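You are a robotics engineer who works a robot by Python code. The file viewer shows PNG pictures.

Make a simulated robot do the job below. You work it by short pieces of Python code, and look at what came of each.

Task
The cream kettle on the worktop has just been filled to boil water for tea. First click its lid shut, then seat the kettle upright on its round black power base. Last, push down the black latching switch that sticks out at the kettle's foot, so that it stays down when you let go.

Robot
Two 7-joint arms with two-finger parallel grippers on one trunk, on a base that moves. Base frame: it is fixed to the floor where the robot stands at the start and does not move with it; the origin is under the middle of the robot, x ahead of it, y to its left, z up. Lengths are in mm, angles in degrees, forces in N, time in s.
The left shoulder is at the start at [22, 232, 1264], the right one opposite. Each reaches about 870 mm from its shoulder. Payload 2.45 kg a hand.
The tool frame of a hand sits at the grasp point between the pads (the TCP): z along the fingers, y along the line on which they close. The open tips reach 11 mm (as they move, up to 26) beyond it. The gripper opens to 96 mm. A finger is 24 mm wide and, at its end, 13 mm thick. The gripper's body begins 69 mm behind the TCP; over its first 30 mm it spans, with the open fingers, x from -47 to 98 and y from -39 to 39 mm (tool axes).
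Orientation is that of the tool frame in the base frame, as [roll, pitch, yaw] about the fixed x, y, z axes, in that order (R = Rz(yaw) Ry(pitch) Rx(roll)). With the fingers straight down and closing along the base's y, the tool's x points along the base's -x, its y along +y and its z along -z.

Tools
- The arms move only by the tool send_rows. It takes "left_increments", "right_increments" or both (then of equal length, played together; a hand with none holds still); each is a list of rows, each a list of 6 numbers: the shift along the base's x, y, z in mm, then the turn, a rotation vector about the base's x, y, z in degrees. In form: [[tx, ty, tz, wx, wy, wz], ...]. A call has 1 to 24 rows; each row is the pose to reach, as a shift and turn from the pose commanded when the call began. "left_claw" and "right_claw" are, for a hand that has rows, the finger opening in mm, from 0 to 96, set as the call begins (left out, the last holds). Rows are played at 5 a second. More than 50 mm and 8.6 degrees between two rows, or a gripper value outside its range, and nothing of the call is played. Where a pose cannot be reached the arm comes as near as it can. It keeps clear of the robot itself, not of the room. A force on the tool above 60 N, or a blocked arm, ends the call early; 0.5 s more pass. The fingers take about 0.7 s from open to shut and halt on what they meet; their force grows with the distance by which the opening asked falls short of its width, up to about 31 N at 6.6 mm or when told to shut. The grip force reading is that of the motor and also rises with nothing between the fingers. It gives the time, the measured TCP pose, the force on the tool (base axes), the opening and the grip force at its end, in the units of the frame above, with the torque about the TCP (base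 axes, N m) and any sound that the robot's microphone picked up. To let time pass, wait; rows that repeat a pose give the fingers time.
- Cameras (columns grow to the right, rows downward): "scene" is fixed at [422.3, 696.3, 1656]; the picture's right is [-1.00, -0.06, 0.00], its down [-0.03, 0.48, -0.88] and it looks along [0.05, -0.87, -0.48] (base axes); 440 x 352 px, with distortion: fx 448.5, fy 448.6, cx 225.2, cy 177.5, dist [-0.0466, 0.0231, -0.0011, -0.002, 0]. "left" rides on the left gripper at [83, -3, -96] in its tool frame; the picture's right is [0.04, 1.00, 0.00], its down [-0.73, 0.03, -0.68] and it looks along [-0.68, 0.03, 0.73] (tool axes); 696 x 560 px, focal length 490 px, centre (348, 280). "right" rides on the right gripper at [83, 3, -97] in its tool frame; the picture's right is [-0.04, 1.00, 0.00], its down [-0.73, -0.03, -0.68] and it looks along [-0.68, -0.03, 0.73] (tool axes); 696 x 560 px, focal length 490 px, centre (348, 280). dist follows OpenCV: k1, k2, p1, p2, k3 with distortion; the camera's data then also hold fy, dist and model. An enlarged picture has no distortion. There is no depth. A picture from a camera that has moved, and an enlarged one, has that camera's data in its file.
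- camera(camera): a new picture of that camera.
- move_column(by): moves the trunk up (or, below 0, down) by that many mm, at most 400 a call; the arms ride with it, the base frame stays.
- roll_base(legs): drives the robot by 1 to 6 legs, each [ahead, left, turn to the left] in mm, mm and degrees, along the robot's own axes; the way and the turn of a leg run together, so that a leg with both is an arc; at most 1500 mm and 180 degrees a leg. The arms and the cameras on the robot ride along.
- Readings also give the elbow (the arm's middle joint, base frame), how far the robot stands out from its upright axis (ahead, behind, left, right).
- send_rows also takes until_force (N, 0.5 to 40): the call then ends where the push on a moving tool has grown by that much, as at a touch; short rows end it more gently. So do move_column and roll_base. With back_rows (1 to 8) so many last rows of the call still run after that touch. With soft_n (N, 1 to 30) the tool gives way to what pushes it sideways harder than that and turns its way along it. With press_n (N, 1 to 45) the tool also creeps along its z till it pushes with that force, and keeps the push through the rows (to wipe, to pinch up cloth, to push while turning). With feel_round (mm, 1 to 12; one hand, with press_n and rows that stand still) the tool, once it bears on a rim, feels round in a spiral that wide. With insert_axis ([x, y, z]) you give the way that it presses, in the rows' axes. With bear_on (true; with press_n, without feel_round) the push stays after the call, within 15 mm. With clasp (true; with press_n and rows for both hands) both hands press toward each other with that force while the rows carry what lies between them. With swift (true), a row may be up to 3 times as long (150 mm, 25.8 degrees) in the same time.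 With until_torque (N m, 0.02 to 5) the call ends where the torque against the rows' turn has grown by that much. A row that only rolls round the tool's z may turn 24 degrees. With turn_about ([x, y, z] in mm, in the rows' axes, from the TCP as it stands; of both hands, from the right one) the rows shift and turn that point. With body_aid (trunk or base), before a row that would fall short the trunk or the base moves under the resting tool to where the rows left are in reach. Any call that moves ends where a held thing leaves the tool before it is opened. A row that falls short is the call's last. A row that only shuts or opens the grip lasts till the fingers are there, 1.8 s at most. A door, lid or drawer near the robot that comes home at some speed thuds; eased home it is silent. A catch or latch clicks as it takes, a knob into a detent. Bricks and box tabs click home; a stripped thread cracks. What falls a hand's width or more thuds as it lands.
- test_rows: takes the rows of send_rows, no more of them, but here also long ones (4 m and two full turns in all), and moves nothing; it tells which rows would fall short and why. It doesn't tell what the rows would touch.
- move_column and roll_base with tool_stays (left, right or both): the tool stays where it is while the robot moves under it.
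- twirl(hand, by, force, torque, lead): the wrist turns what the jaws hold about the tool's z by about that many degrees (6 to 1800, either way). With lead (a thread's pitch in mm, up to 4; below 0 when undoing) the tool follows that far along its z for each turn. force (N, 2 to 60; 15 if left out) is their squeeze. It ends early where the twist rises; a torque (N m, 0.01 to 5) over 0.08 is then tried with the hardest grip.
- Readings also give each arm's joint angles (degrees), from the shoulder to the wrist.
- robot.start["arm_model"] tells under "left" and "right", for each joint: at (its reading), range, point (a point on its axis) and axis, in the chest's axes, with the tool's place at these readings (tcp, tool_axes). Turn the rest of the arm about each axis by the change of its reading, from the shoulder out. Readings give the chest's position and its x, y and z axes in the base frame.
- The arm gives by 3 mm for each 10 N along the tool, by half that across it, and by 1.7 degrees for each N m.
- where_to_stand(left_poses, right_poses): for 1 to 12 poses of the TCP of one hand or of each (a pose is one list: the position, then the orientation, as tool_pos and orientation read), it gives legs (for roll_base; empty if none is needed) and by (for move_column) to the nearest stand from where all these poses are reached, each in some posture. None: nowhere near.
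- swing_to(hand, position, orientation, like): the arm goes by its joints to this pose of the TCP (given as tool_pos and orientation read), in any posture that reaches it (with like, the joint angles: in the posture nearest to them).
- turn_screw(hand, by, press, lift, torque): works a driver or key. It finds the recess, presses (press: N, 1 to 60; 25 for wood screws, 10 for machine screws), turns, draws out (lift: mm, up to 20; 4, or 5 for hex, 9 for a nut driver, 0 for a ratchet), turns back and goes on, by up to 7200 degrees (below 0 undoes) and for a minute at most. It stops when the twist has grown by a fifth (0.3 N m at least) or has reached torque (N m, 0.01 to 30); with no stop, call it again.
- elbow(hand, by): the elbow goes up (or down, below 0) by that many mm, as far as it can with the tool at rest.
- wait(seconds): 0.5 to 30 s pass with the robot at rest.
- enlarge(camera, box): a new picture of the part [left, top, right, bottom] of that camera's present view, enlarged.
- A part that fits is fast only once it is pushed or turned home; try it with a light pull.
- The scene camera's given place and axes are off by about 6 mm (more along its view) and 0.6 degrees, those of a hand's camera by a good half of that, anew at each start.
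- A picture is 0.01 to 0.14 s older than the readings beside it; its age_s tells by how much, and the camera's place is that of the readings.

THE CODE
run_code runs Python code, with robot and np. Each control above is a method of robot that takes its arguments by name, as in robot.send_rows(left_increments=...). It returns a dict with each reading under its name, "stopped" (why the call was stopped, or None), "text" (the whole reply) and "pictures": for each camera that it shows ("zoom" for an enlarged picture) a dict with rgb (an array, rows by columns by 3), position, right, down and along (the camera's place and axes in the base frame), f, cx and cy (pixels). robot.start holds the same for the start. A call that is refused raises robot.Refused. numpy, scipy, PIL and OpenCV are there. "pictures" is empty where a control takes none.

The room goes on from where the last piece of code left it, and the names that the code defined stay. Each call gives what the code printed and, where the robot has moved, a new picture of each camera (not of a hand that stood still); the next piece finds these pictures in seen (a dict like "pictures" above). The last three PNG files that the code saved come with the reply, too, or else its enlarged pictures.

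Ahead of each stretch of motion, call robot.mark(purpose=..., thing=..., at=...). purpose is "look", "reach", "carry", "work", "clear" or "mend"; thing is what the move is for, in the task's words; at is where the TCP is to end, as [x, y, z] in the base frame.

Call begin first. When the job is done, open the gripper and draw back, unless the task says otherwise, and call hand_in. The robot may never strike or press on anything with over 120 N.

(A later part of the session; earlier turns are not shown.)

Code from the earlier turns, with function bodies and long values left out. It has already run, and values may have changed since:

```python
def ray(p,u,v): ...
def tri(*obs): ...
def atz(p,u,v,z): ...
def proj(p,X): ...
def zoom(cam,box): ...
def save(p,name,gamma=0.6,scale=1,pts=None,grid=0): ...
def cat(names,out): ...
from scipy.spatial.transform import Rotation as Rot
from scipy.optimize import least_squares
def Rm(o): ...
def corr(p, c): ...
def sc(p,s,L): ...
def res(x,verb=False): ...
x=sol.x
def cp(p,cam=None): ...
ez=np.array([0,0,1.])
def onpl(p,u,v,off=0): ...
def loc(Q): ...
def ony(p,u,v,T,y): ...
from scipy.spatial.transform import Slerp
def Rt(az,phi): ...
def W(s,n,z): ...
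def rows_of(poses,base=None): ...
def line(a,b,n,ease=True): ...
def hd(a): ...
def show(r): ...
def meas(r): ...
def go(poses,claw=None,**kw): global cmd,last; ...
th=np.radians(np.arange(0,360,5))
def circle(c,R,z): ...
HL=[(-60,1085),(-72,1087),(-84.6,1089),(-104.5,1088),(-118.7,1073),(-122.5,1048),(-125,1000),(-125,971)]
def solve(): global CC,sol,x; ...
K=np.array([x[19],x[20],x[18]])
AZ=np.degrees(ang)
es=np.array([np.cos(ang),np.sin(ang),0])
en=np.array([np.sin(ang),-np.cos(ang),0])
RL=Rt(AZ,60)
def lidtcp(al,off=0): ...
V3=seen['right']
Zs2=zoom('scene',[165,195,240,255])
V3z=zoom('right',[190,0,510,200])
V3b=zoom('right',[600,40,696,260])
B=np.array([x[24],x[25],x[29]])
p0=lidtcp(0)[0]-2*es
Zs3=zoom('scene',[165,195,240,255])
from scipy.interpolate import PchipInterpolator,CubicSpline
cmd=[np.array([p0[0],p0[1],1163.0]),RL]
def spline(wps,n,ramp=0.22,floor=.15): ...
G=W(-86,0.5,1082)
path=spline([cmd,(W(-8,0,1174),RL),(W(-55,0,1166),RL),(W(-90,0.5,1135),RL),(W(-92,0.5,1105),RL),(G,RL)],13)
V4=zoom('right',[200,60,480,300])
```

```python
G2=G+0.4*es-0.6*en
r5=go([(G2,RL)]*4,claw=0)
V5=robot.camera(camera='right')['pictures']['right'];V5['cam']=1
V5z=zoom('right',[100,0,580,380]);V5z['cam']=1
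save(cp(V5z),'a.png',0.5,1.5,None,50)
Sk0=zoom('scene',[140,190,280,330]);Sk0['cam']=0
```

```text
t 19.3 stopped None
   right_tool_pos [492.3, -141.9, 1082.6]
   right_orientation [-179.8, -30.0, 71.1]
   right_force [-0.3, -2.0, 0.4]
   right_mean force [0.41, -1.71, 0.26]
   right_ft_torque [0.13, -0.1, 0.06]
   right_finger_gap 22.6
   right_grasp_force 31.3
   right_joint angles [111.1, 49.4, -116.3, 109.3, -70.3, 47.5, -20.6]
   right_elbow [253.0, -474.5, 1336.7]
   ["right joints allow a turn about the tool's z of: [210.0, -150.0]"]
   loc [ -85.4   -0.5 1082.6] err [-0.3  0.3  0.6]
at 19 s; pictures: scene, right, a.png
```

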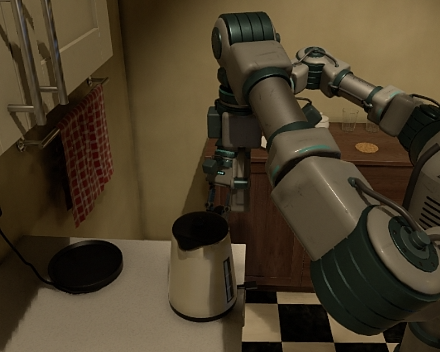

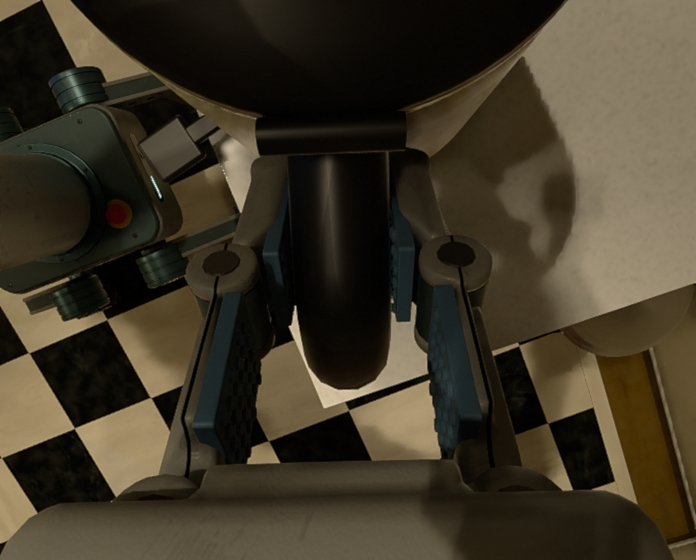

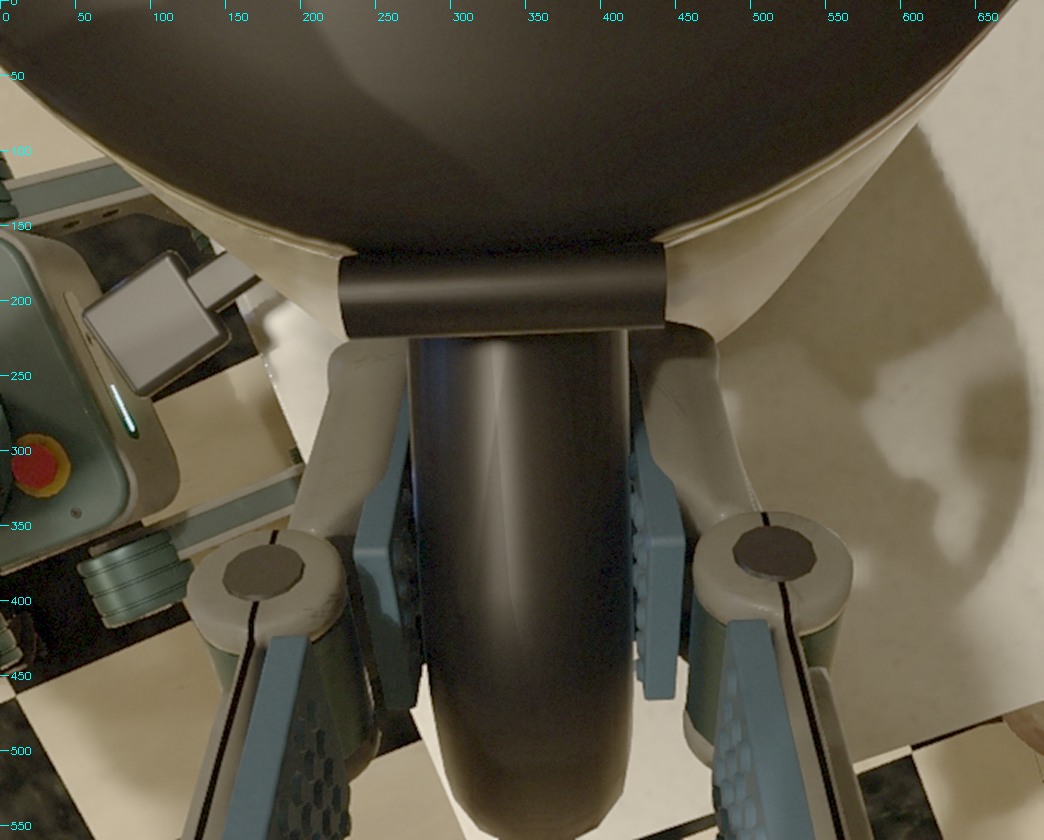

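```python
M0=meas(r5)
Kt=M0[1].T@(K-M0[0]);Ut=M0[1].T@ez     # foot centre and axis in tool frame
robot.mark(purpose='carry',thing='kettle',at=[float(a) for a in (B-85.4*hd(40)+[0,0,173])])
r6=go(line(cmd,(G2+[0,0,35],Rt(AZ,58)),7)+[(G2+[0,0,35],Rt(AZ,58))]*2)
def kmodel(r):
    m=meas(r);c=m[0]+m[1]@Kt;u=m[1]@Ut
    a=np.cross(u,[0,1,0]);a/=np.linalg.norm(a);b=np.cross(u,a)
    print('foot',c.round(1),'axis',u.round(3))
    return [c+h*u+R*(np.outer(np.cos(th),a)+np.outer(np.sin(th),b)) for h,R in((0,77.9),(193.1,60.3))]
V6z=zoom('right',[100,0,580,380]);V6z['cam']=1;save(cp(V6z),'a.png',0.5,1.5,None,50)
Sk1=zoom('scene',[140,180,280,330]);Sk1['cam']=0;save(cp(Sk1),'b.png',0.55,2.4,kmodel(r6),50)
```

```text
t 21.4 stopped None
   right_tool_pos [491.9, -139.1, 1118.2]
   right_orientation [-179.9, -31.0, 71.1]
   right_force [0.5, -0.3, -13.2]
   right_mean force [0.12, -0.13, -13.62]
   right_ft_torque [-0.68, 0.29, 0.01]
   right_finger_gap 22.6
   right_grasp_force 30.8
   right_joint angles [114.7, 50.3, -115.0, 109.7, -66.8, 49.9, -21.2]
   right_elbow [245.4, -476.1, 1348.4]
   ["right joints allow a turn about the tool's z of: [210.0, -150.0]"]
   loc [ -82.9   -1.7 1118.2] err [-0.7  3.1  1.2]
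foot [521.1 -55.6 946.8] axis [-0.007 -0.016  1.   ]
at 21 s; pictures: scene, right, a.png, b.png
```

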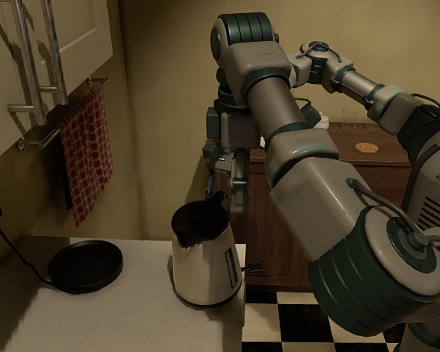

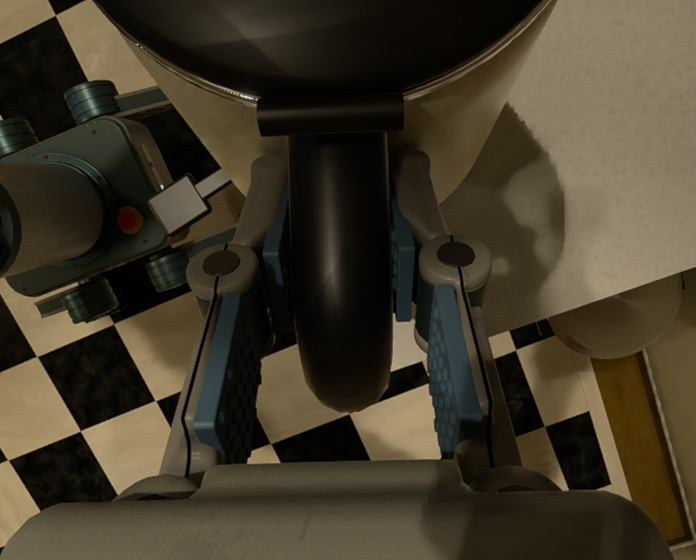

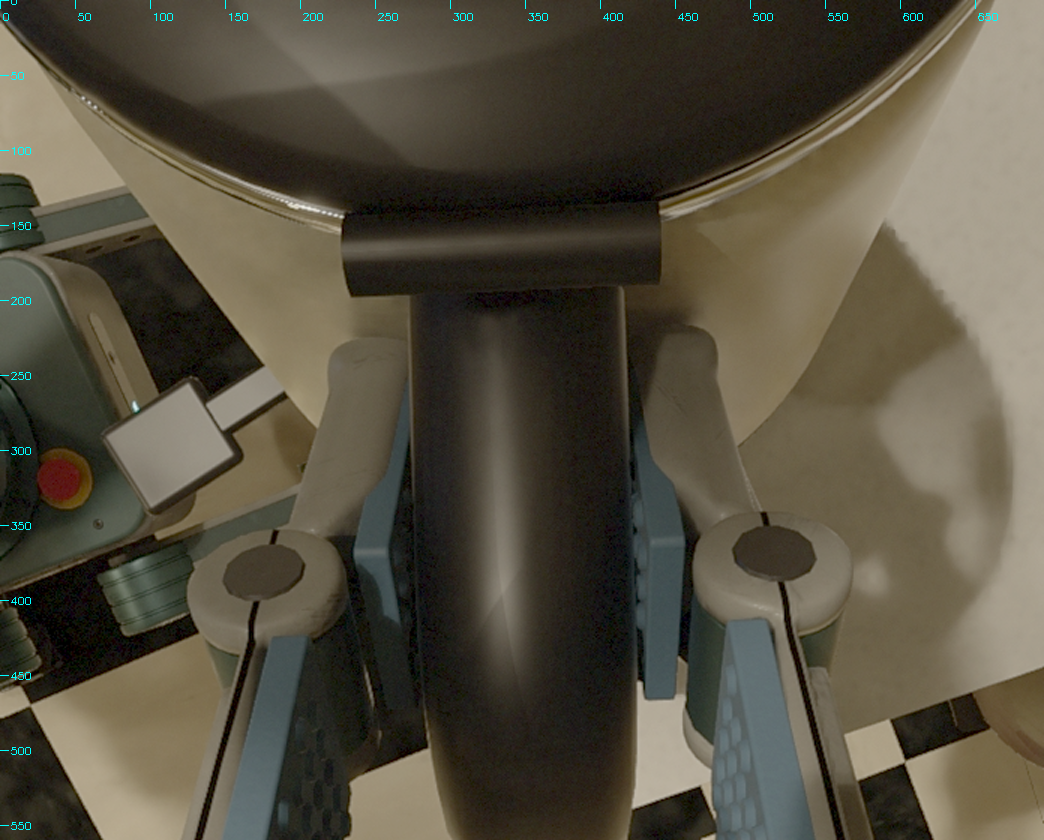

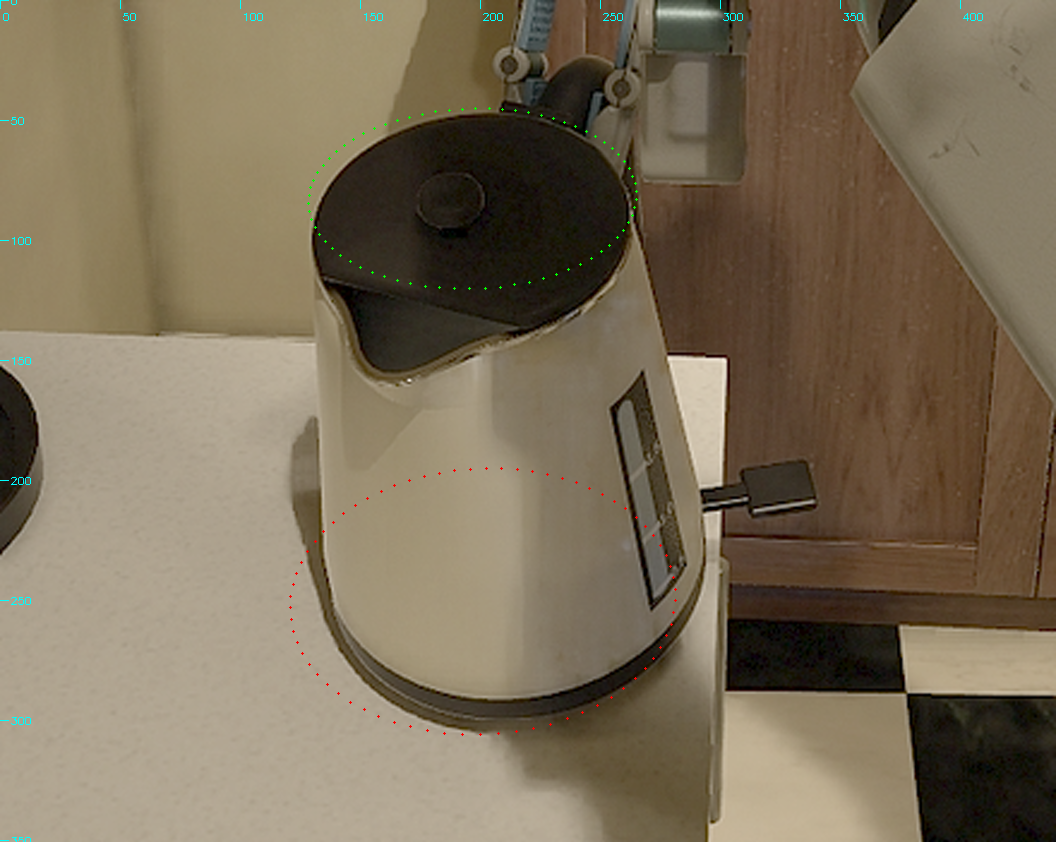

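```python
def back(p,u,v,z): return atz(cp(p),u,v,z)
KP={'sw':np.array([410.9,-81.9,932.]),'knob':W(13,0,1130),'lcA':W(43,40,1106),'lcB':W(43,-40,1106),'spout':np.array([545.6,14.7,1103.5])}
KP['swh']=back(V5z,156/1.5,323/1.5,932);KP['hL']=back(V5z,341/1.5,297/1.5,1106.5);KP['hR']=back(V5z,665/1.5,285/1.5,1106.5)
print({k:loc(v) for k,v in KP.items()})
def kfit(obs,footpts,x0):
    def f(q):
        R=Rot.from_rotvec(np.radians(q[3:])).as_matrix();r=[]
        for n,(p,u,v) in obs:
            r+=list((proj(cp(p),q[:3]+R@(KP[n]-K))[0]-[u,v])*470/p['f']/(0.5 if p['cam']==0 else 1.0))
        for p,u,v in footpts:
            o,d=ray(cp(p),u,v);nn=R[:,2];Q=o+d*((q[:3]-o)@nn)/(d@nn);r.append((np.linalg.norm(Q-q[:3])-77.9)/1.2)
        return np.array(r)
    s=least_squares(f,x0,loss='soft_l1');print('res',s.fun.round(1))
    R=Rot.from_rotvec(np.radians(s.x[3:])).as_matrix()
    print('foot',s.x[:3].round(1),'axis',R[:,2].round(3),'tilt',np.degrees(np.arccos(R[2,2])).round(1),'lowest',(s.x[2]-77.9*np.hypot(*R[:2,2])).round(1))
    return s.x[:3],R
obs=list(zip(['swh','hL','hR'],sc(V6z,1.5,[(172,445),(345,255),(660,243)])))+list(zip(['sw','knob','lcA','lcB','spout'],sc(Sk1,2.4,[(779,485),(450,201),(323,277),(521,327),(383,383)])))
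c6,R6=kfit(obs,sc(Sk1,2.4,[(480,719),(400,703),(350,660),(600,698),(670,645)]),np.r_[K+[0,0,25],0,0,0])
m6=meas(r6);Kt=m6[1].T@(c6-m6[0]);KRt=m6[1].T@R6;Ut=KRt[:,2]
print('rotvec in local',[round(float(np.degrees(Rot.from_matrix(R6).as_rotvec())@e),1) for e in(es,en,ez)])
for nm,tp in (('tip upper',[12,11,24.5]),('tip lower',[-12,11,24.5]),('rear up',[11,11,-18]),('rear low',[-11,11,-18])):
    print(nm,'before',loc(M0[0]+M0[1]@tp),'now',loc(K+R6.T@(m6[0]+m6[1]@tp-c6)))
```

```text
{'sw': array([-54.7, -96.8, 932. ]), 'knob': array([  13.,   -0., 1130.]), 'lcA': array([  43.,   40., 1106.]), 'lcB': array([  43.,  -40., 1106.]), 'spout': array([  80. ,   -0.3, 1103.5]), 'swh': array([-51.7, -97. , 932. ]), 'hL': array([ -58.5,  -15.2, 1106.5]), 'hR': array([ -58.8,   14.3, 1106.5])}
res [ 1.1 -3.2  1.7 -0.7 -0.5  0.2  0.8  0.   0.9 -0.6  1.2  0.5  2.1  0.4 -0.5 -0.8  1.3  4.7  4.9  0.  -0.7]
foot [508.4 -91.  932.9] axis [0.058 0.163 0.985] tilt 10.0 lowest 919.4
rotvec in local [0.1, -10.0, -0.2]
tip upper before [ -62.8   10.5 1067.3] now [ -57.    10.7 1072.8]
tip lower before [ -83.6   10.5 1055.3] now [ -75.1   10.7 1057.1]
rear up before [ -84.9   10.6 1103.7] now [ -85.6   10.7 1104.2]
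rear low before [-104.    10.5 1092.7] now [-102.2   10.8 1089.8]
at 21 s; pictures: none, as the robot has not moved
```

```python
def kpose(c,az,phi,sag=1.3):
    return (np.array(c)-Rt(az,phi)@Kt,Rt(az,phi-sag))
AZ2=40
w1=kpose([540,-75,968],68,52);w2=kpose([680,-105,975],54,48.7);w3=kpose([B[0]+1,B[1],962],AZ2,48.7)
path=spline([cmd,w1,w2,w3],22,ramp=0.3,floor=.12)
print([ (p[0].round()) for p in (w1,w2,w3)])
t=robot.test_rows(right_increments=rows_of(path))['text'];print(t)
if 'every row' in t:
    r7=go(path+[path[-1]]*2)
    V7z=zoom('right',[100,0,580,380]);V7z['cam']=1
    km=kmodel(r7)
    save(cp(V7z),'a.png',0.5,1.5,km+[circle(B,90.6,930.3)],50)
    Sk2=zoom('scene',[0,130,170,310]);Sk2['cam']=0;save(cp(Sk2),'b.png',0.55,2.4,km+[circle(B,90.6,930.3)],50)
```

```text
[array([ 512., -143., 1146.]), array([ 631., -172., 1148.]), array([ 758., -195., 1135.])]
every row is in reach
t 26.8 stopped None
   right_tool_pos [758.5, -193.4, 1132.7]
   right_orientation [-179.6, -42.3, 39.8]
   right_force [-0.2, 0.2, -14.5]
   right_mean force [-0.05, -0.28, -13.78]
   right_ft_torque [-0.43, 0.51, 0.02]
   right_finger_gap 22.6
   right_grasp_force 31.1
   right_joint angles [100.0, 27.7, -106.7, 50.0, -57.6, 46.6, -27.2]
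   right_elbow [334.5, -366.3, 1307.7]
   ["right joints allow a turn about the tool's z of: [220.0, -140.0]"]
   loc [ -48.7  268.2 1132.7] err [ 0.   1.5 -2.5]
foot [ 824.1 -137.5  961. ] axis [-0.014 -0.019  1.   ]
at 27 s; pictures: scene, right, a.png, b.png
```

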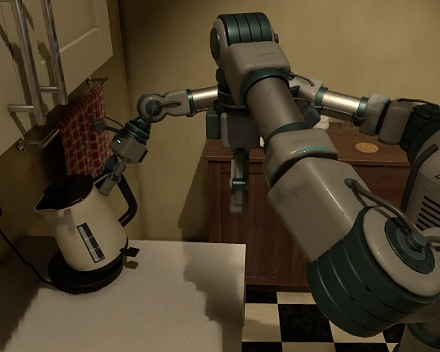

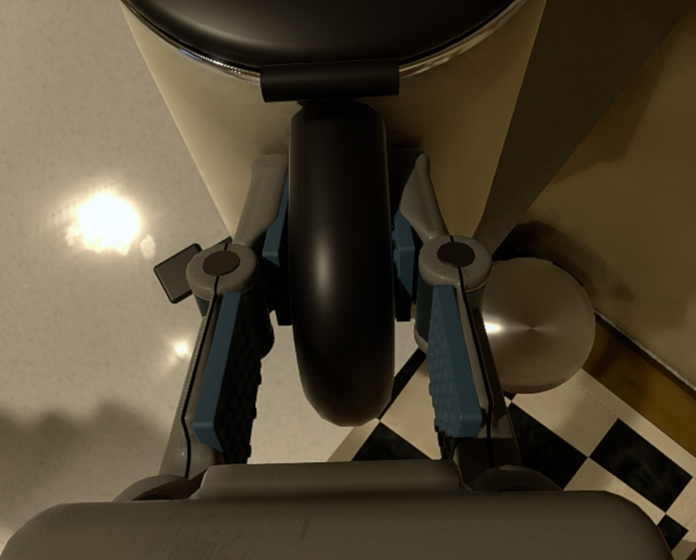

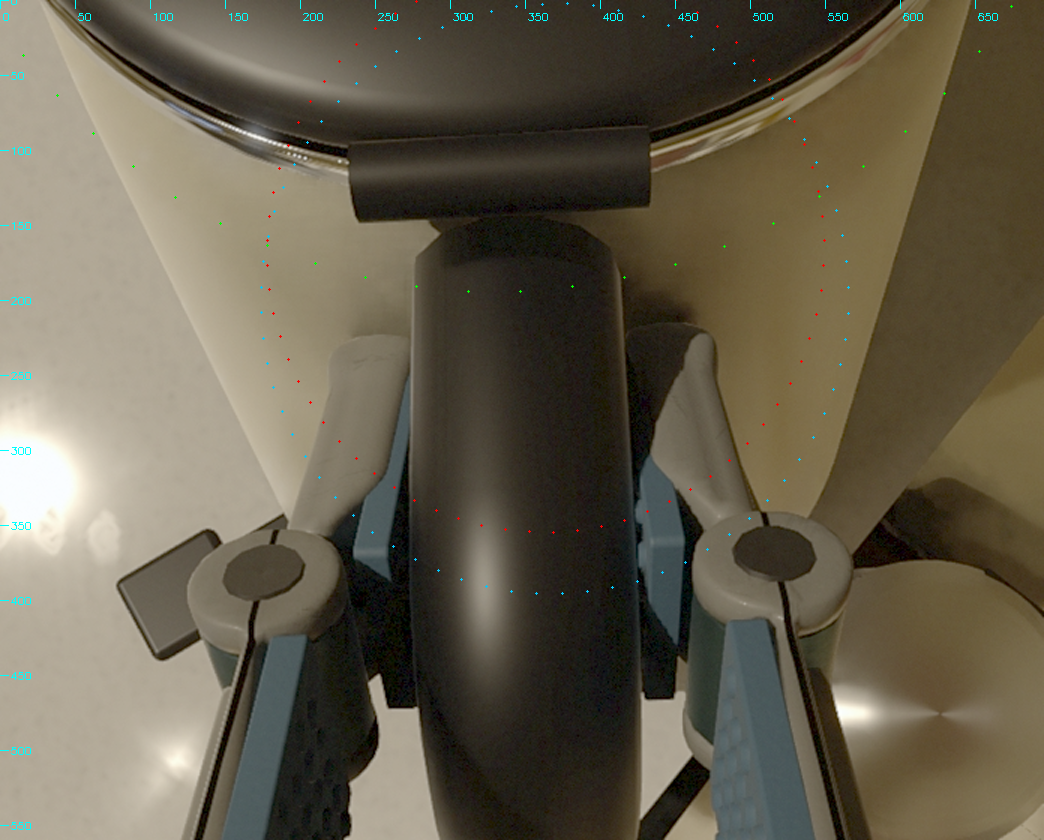

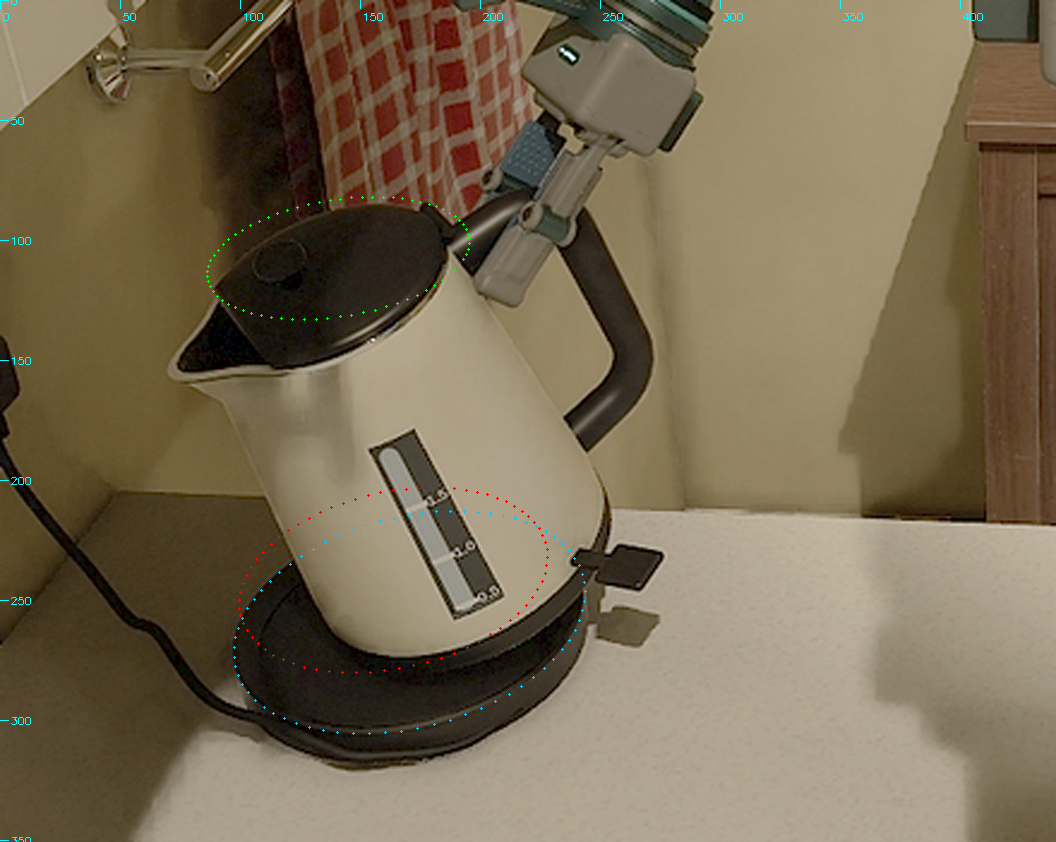

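```python
KP['swA']=back(V5z,83/1.5,316/1.5,932);KP['swB']=back(V5z,143/1.5,396/1.5,932);KP['swC']=back(V5z,175/1.5,251/1.5,932)
Sk2b=zoom('scene',[35,225,150,305]);Sk2b['cam']=0
obs=list(zip(['swA','swB','swC','hL','hR'],sc(V7z,1.5,[(117,584),(160,660),(211,529),(353,183),(650,166)])))+list(zip(['sw','knob','lcA','lcB','spout'],sc(Sk2,2.4,[(631,566),(280,261),(217,288),(272,365),(171,374)])))
c7,R7=kfit(obs,sc(Sk2,2.4,[(420,670),(480,663),(530,638),(570,601),(611,520)]),np.r_[790,-160,950,0,0,-30])
def kcirc(c,R): return [c+h*R[:,2]+r_*(np.outer(np.cos(th),R[:,0])+np.outer(np.sin(th),R[:,1])) for h,r_ in((0,77.9),(193.1,60.3))]
save(cp(Sk2b),'a.png',0.42,2.4,kcirc(c7,R7)+[circle(B,79.7,B[2])],50)
m7=meas(r7);Kt=m7[1].T@(c7-m7[0]);KRt=m7[1].T@R7;Ut=KRt[:,2]
for nm,tp in (('tip upper',[12,11,24.5]),('tip lower',[-12,11,24.5]),('rear up',[11,11,-18]),('rear low',[-11,11,-18])):
    print(nm,'now',loc(K+R7.T@(m7[0]+m7[1]@tp-c7)))
u=R7[:,2];dn=-(ez-u*u[2]);dn/=np.linalg.norm(dn);E=c7+77.9*dn
print('low edge',E.round(1),'rel base',(E-B).round(1),'tilt az',np.degrees(np.arctan2(u[1],u[0])))
```

```text
res [-0.1 -0.4  0.4 -1.2  0.8 -1.4 -0.8 -0.4  1.3 -0.2  1.8 -2.3  2.8 -1.3  2.   2.7  3.1  0.1  3.6 -0.  -0.6  0.8 -0.5 -3.6 -3.2]
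foot [ 790.1 -166.2  951.1] axis [0.18  0.157 0.971] tilt 13.8 lowest 932.4
tip upper now [ -57.    11.2 1072.3]
tip lower now [ -70.4   10.9 1052.4]
rear up now [ -92.8   11.  1095.2]
rear low now [-105.1   10.7 1076.9]
low edge [ 847.2 -116.6  932.4] rel base [25.8 25.   8.8] tilt az 40.99078093491039
at 27 s; pictures: a.png
```

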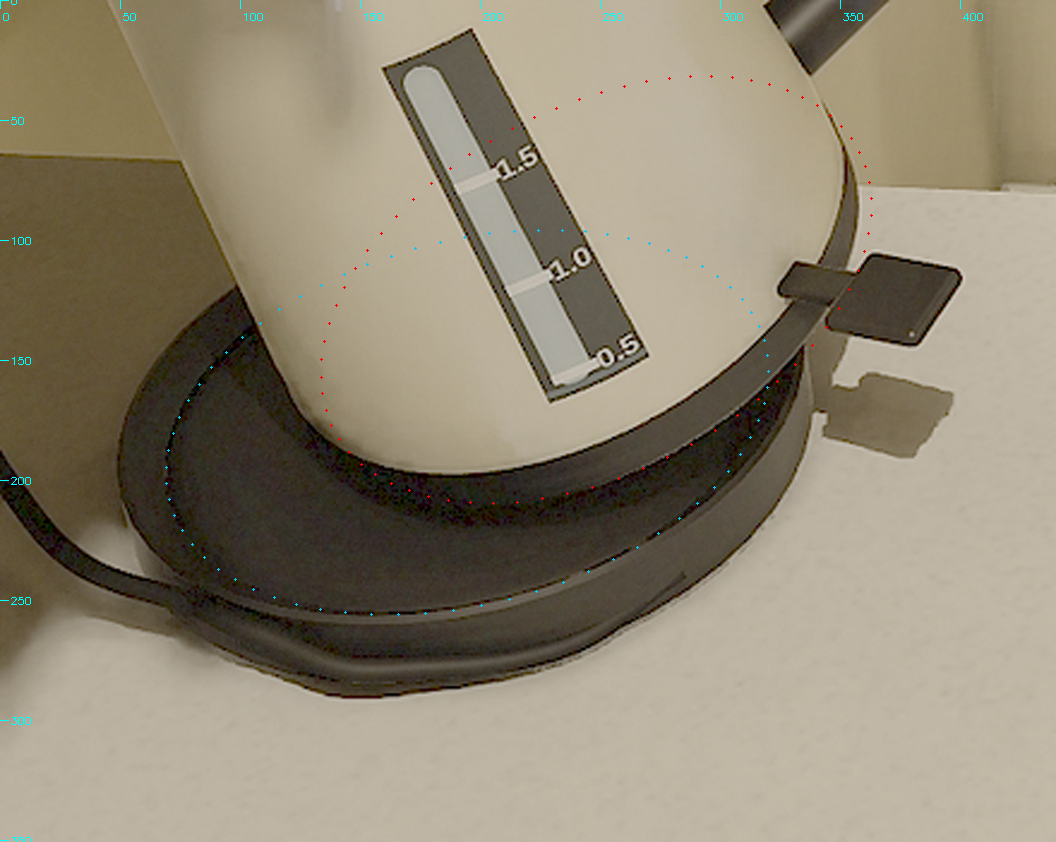

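```python
tgt=(cmd[0]+36*hd(41)+[0,0,0],cmd[1])
path=line(cmd,tgt,7)
t=robot.test_rows(right_increments=rows_of(path))['text'];print(t)
if 'every row' in t:
    r8=go(path+[path[-1]])
    m8=meas(r8);c8=m8[0]+m8[1]@Kt;R8=m8[1]@KRt
    V8z=zoom('right',[100,0,580,380]);V8z['cam']=1;save(cp(V8z),'a.png',0.5,1.5,[circle(B,90.6,930.3)],50)
    Sk3=zoom('scene',[35,225,150,305]);Sk3['cam']=0;save(cp(Sk3),'b.png',0.42,2.4,kcirc(c8,R8)+[circle(B,79.7,B[2])],50)
    print(c8,R8[:,2])
```

```text
every row is in reach
t 29.0 stopped None
   right_tool_pos [787.1, -169.1, 1133.8]
   right_orientation [-179.6, -42.3, 39.8]
   right_force [0.4, -0.4, -14.0]
   right_ft_torque [-0.45, 0.52, 0.01]
   right_finger_gap 22.6
   right_grasp_force 31.2
   right_joint angles [96.6, 17.3, -103.2, 32.0, -54.8, 51.6, -34.3]
   right_elbow [360.1, -306.5, 1290.9]
   ["right joints allow a turn about the tool's z of: [210.0, -130.0]"]
   loc [ -16.5  287.5 1133.8] err [ 1.4  2.2 -1.4]
[ 818.7474989  -141.94376188  952.1546812 ] [0.18037521 0.15674683 0.97102792]
at 29 s; pictures: scene, right, a.png, b.png
```

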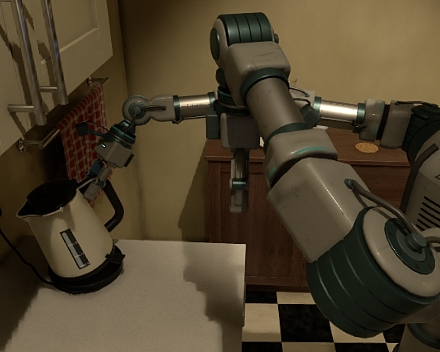

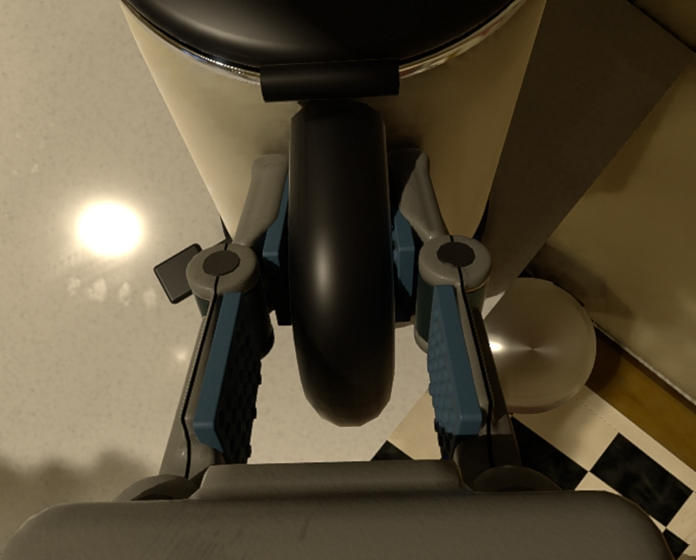

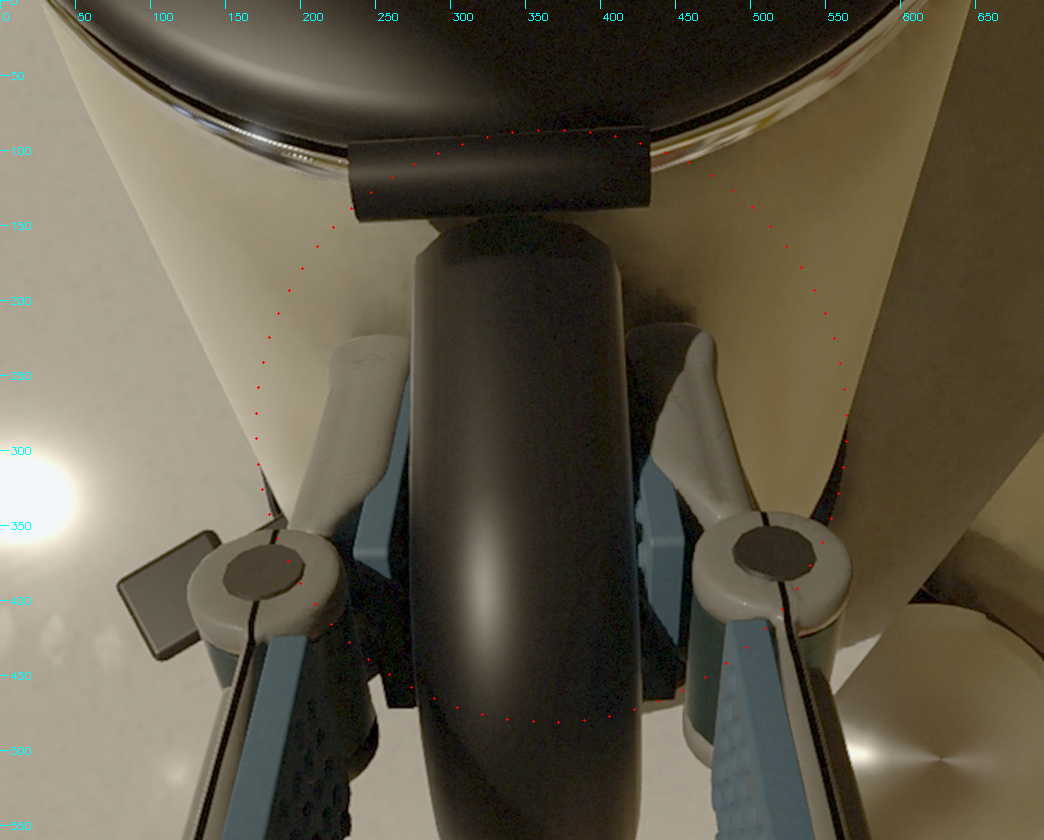

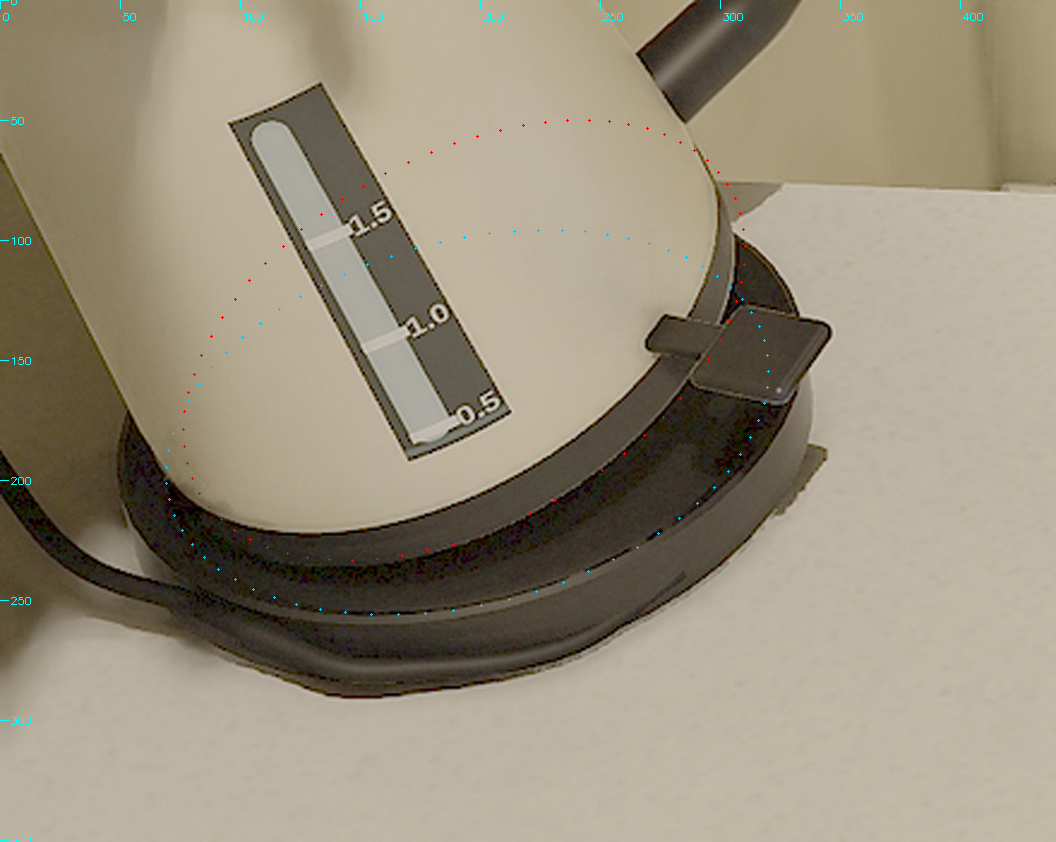

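```python
c0=[cmd[0].copy(),cmd[1].copy()]
r9=go([(c0[0]+[min(d/6,1)*0.8,0,-d],c0[1]) for d in np.arange(2,19,2.)],until_force=3)
m9=meas(r9);c9=m9[0]+m9[1]@Kt;R9=m9[1]@KRt
if r9['stopped']: cmd=[c0[0]+[0.8,0,m9[0][2]-c0[0][2]],c0[1]]
u=R9[:,2];dn=-(ez-u*u[2]);dn/=np.linalg.norm(dn);E=c9+77.9*dn;print('edge',E,E-B,u)
Sk4=zoom('scene',[35,225,150,305]);Sk4['cam']=0;save(cp(Sk4),'b.png',0.42,2.4,kcirc(c9,R9)+[circle(B,79.7,B[2])],50)
```

```text
t 30.8 stopped stopped in row 6 (right hand): the force on the tool changed by as much as was asked; the commanded pose now lies on the row's line, as far along as the tool got
   right_tool_pos [787.9, -169.8, 1126.4]
   right_orientation [-179.7, -42.9, 39.7]
   right_force [0.0, -0.8, -12.3]
   right_ft_torque [-0.31, 0.34, -0.01]
   right_finger_gap 22.6
   right_grasp_force 30.7
   right_joint angles [95.9, 17.9, -103.0, 33.0, -55.0, 50.2, -34.4]
   right_elbow [357.8, -309.0, 1287.3]
   ["right joints allow a turn about the tool's z of: [210.0, -130.0]", "stopped in row 6 (right hand): the force on the tool changed by as much as was asked; the commanded pose now lies on the row's line, as far along as the tool got"]
   loc [ -16.9  288.4 1126.4] err [1.4 1.5 9.2]
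edge [878.30727151 -91.76529799 927.37588386] [56.90639526 49.89516232  3.73109917] [0.17219843 0.15068082 0.97346956]
at 31 s; pictures: scene, right, b.png
```

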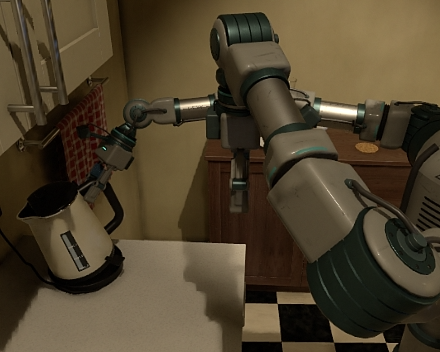

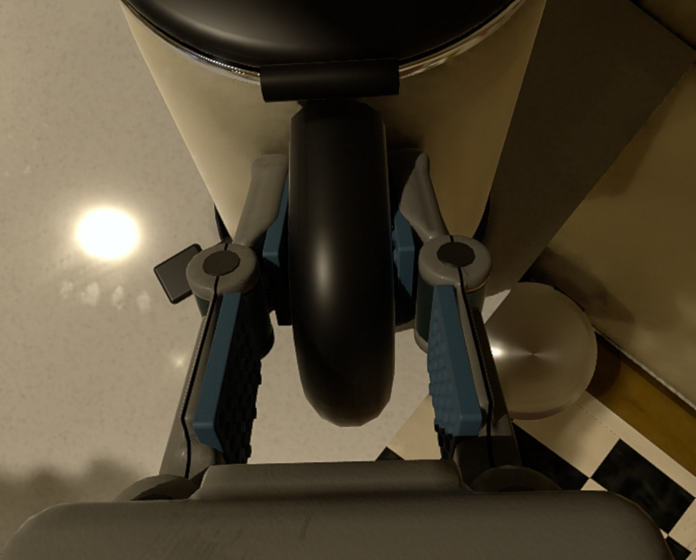

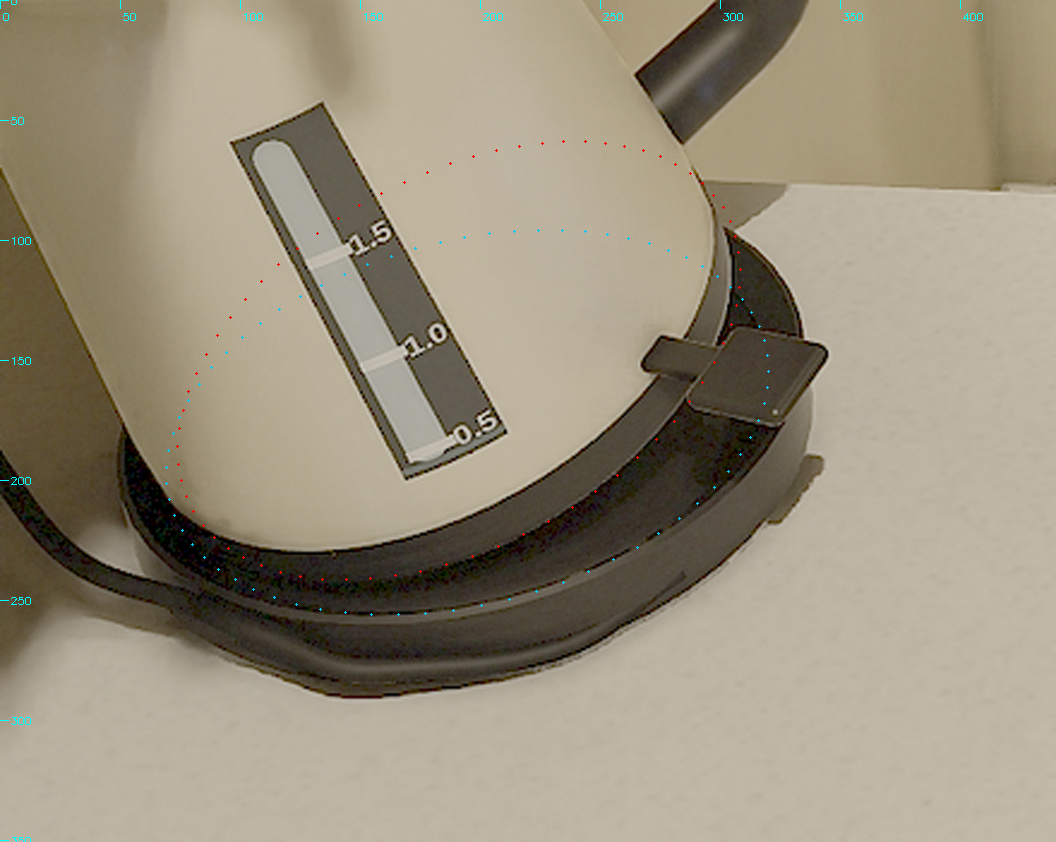

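```python
ax=np.cross(u,ez);tilt=np.arcsin(np.linalg.norm(ax));ax/=np.linalg.norm(ax)
c0=[cmd[0].copy(),cmd[1].copy()];path=[]
for k in np.linspace(0,1,13)[1:]:
    Q=Rot.from_rotvec(ax*(tilt-np.radians(0.5))*k).as_matrix()
    path.append((E+Q@(c0[0]-E)+[0,0,-3*k],Q@c0[1]))
path+=[(path[-1][0]+[0,0,-d],path[-1][1]) for d in (1,2,3,4)]
r10=go(path,until_force=12)
m10=meas(r10);c10=m10[0]+m10[1]@Kt;R10=m10[1]@KRt;print(c10,R10[:,2])
Sk5=zoom('scene',[35,225,150,305]);Sk5['cam']=0;save(cp(Sk5),'b.png',0.42,2.4,kcirc(c10,R10)+[circle(B,79.7,B[2])],50)
V10z=zoom('right',[100,0,580,380]);V10z['cam']=1;save(cp(V10z),'a.png',0.5,1.5,[circle(B,90.6,930.3)],50)
```

```text
t 34.4 stopped stopped in row 15 (right hand): the force on the tool changed by as much as was asked; the commanded pose now lies on the row's line, as far along as the tool got
   right_tool_pos [754.6, -197.5, 1094.3]
   right_orientation [-179.0, -56.2, 39.0]
   right_force [1.6, -0.2, -3.4]
   right_ft_torque [-0.37, 0.24, 0.01]
   right_finger_gap 22.6
   right_grasp_force 30.8
   right_joint angles [90.8, 35.5, -100.3, 59.9, -56.4, 29.0, -33.9]
   right_elbow [318.8, -406.8, 1259.5]
   ["right joints allow a turn about the tool's z of: [250.0, -140.0]", "stopped in row 15 (right hand): the force on the tool changed by as much as was asked; the commanded pose now lies on the row's line, as far along as the tool got"]
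   loc [ -53.9  265.8 1094.3] err [-1.1  0.7  6.6]
[ 818.50627282 -142.78175453  927.99922067] [-0.00051463 -0.00153785  0.99999869]
at 34 s; pictures: scene, right, b.png, a.png
```

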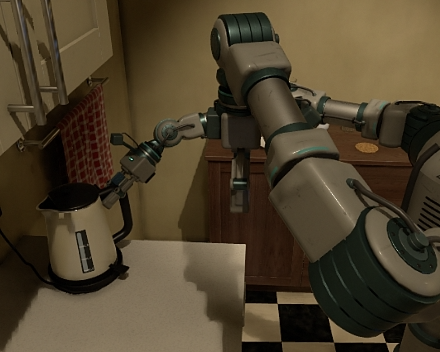

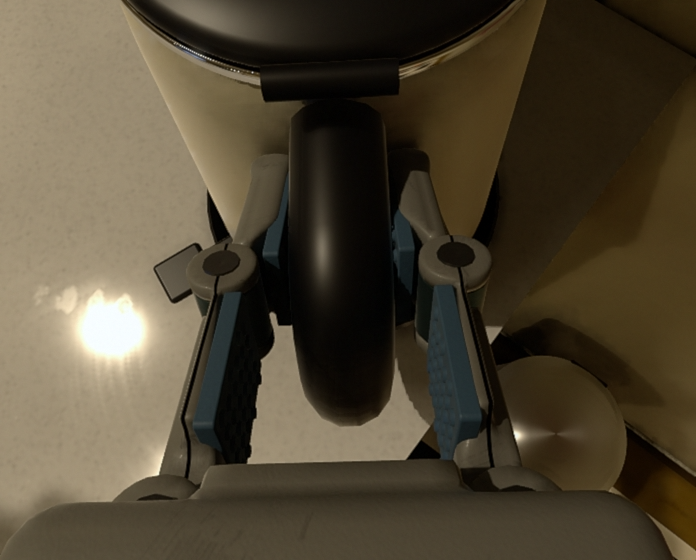

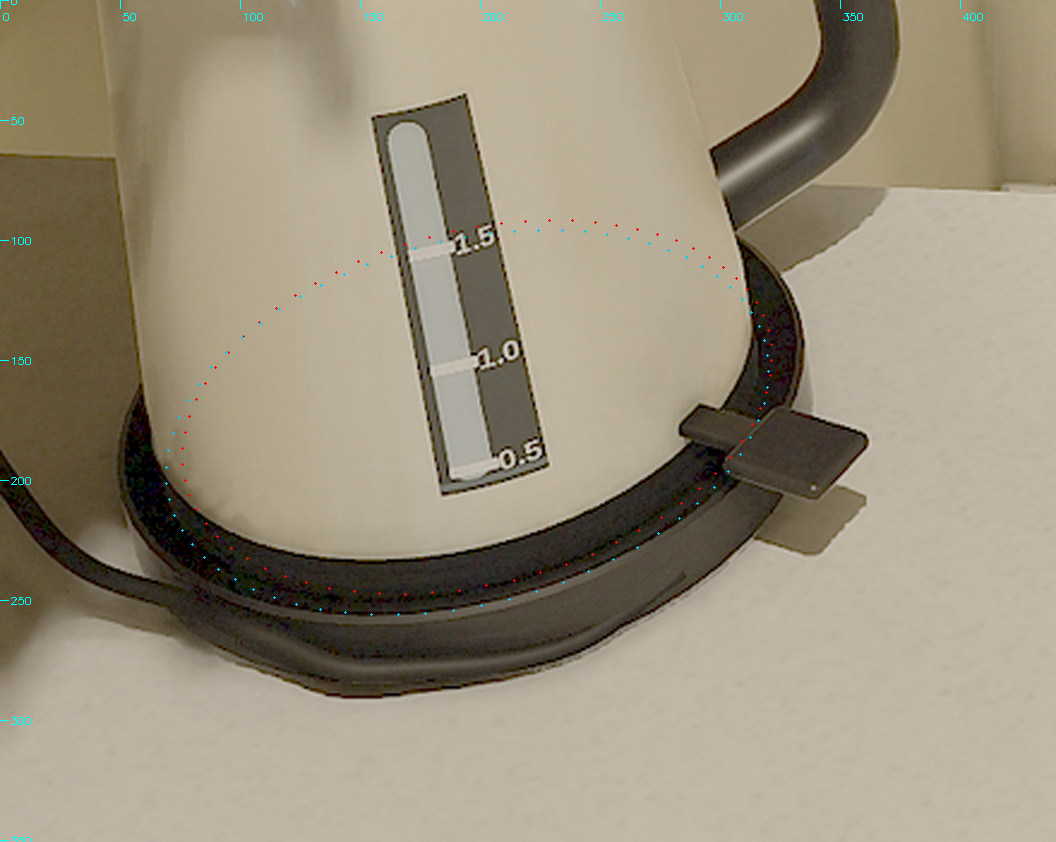

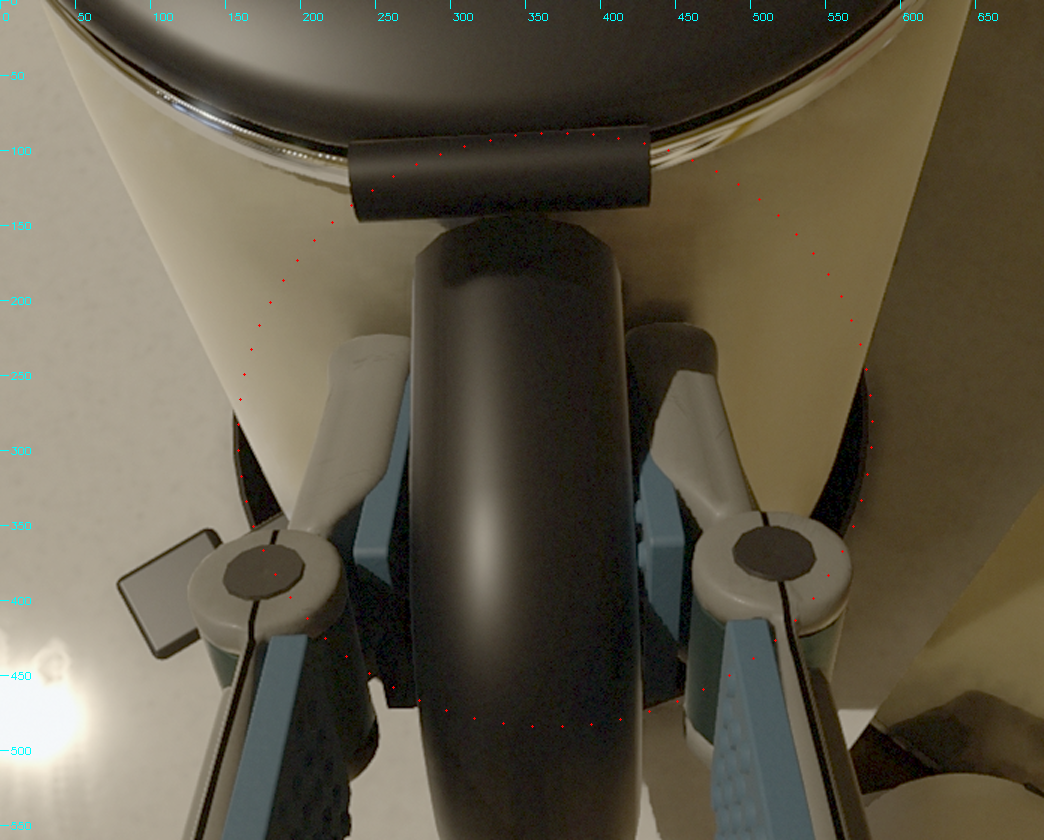

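```python
cmd=[path[13][0].copy(),path[13][1].copy()]
robot.mark(purpose='clear',thing='kettle handle',at=[float(a) for a in (m10[0]-75*hd(40)+[0,0,25])])
r11=go([(cmd[0]+[0,0,1.5],cmd[1])]*3,claw=50)
Sk6=zoom('scene',[35,225,150,305]);Sk6['cam']=0;save(cp(Sk6),'b.png',0.42,2.4,[circle(B,79.7,B[2]),circle(B,90.6,930.3)],50)
Sk7=zoom('scene',[20,165,150,305]);Sk7['cam']=0;save(cp(Sk7),'a.png',0.5,2.4,[circle(B,60.3,B[2]+193.1)],50)
V11z=zoom('right',[100,0,580,380]);V11z['cam']=1;save(cp(V11z),'c.png',0.5,1.5,[circle(B,90.6,930.3),circle(B,77.9,B[2]+12),circle(B,60.3,B[2]+193.1)],50)
```

```text
t 35.7 stopped None
   right_tool_pos [755.5, -196.8, 1095.3]
   right_orientation [-179.0, -55.4, 38.9]
   right_force [0.4, -0.1, 0.3]
   right_mean force [-0.31, 0.1, 0.09]
   right_ft_torque [0.01, -0.01, 0.01]
   right_finger_gap 50.0
   right_grasp_force 0.1
   right_joint angles [91.2, 35.1, -100.7, 59.4, -56.6, 29.8, -33.4]
   right_elbow [320.2, -402.8, 1262.1]
   ["right joints allow a turn about the tool's z of: [250.0, -140.0]"]
   loc [ -52.9  266.4 1095.3] err [-0.2  1.4  4.1]
at 36 s; pictures: scene, right, b.png, a.png, c.png
```

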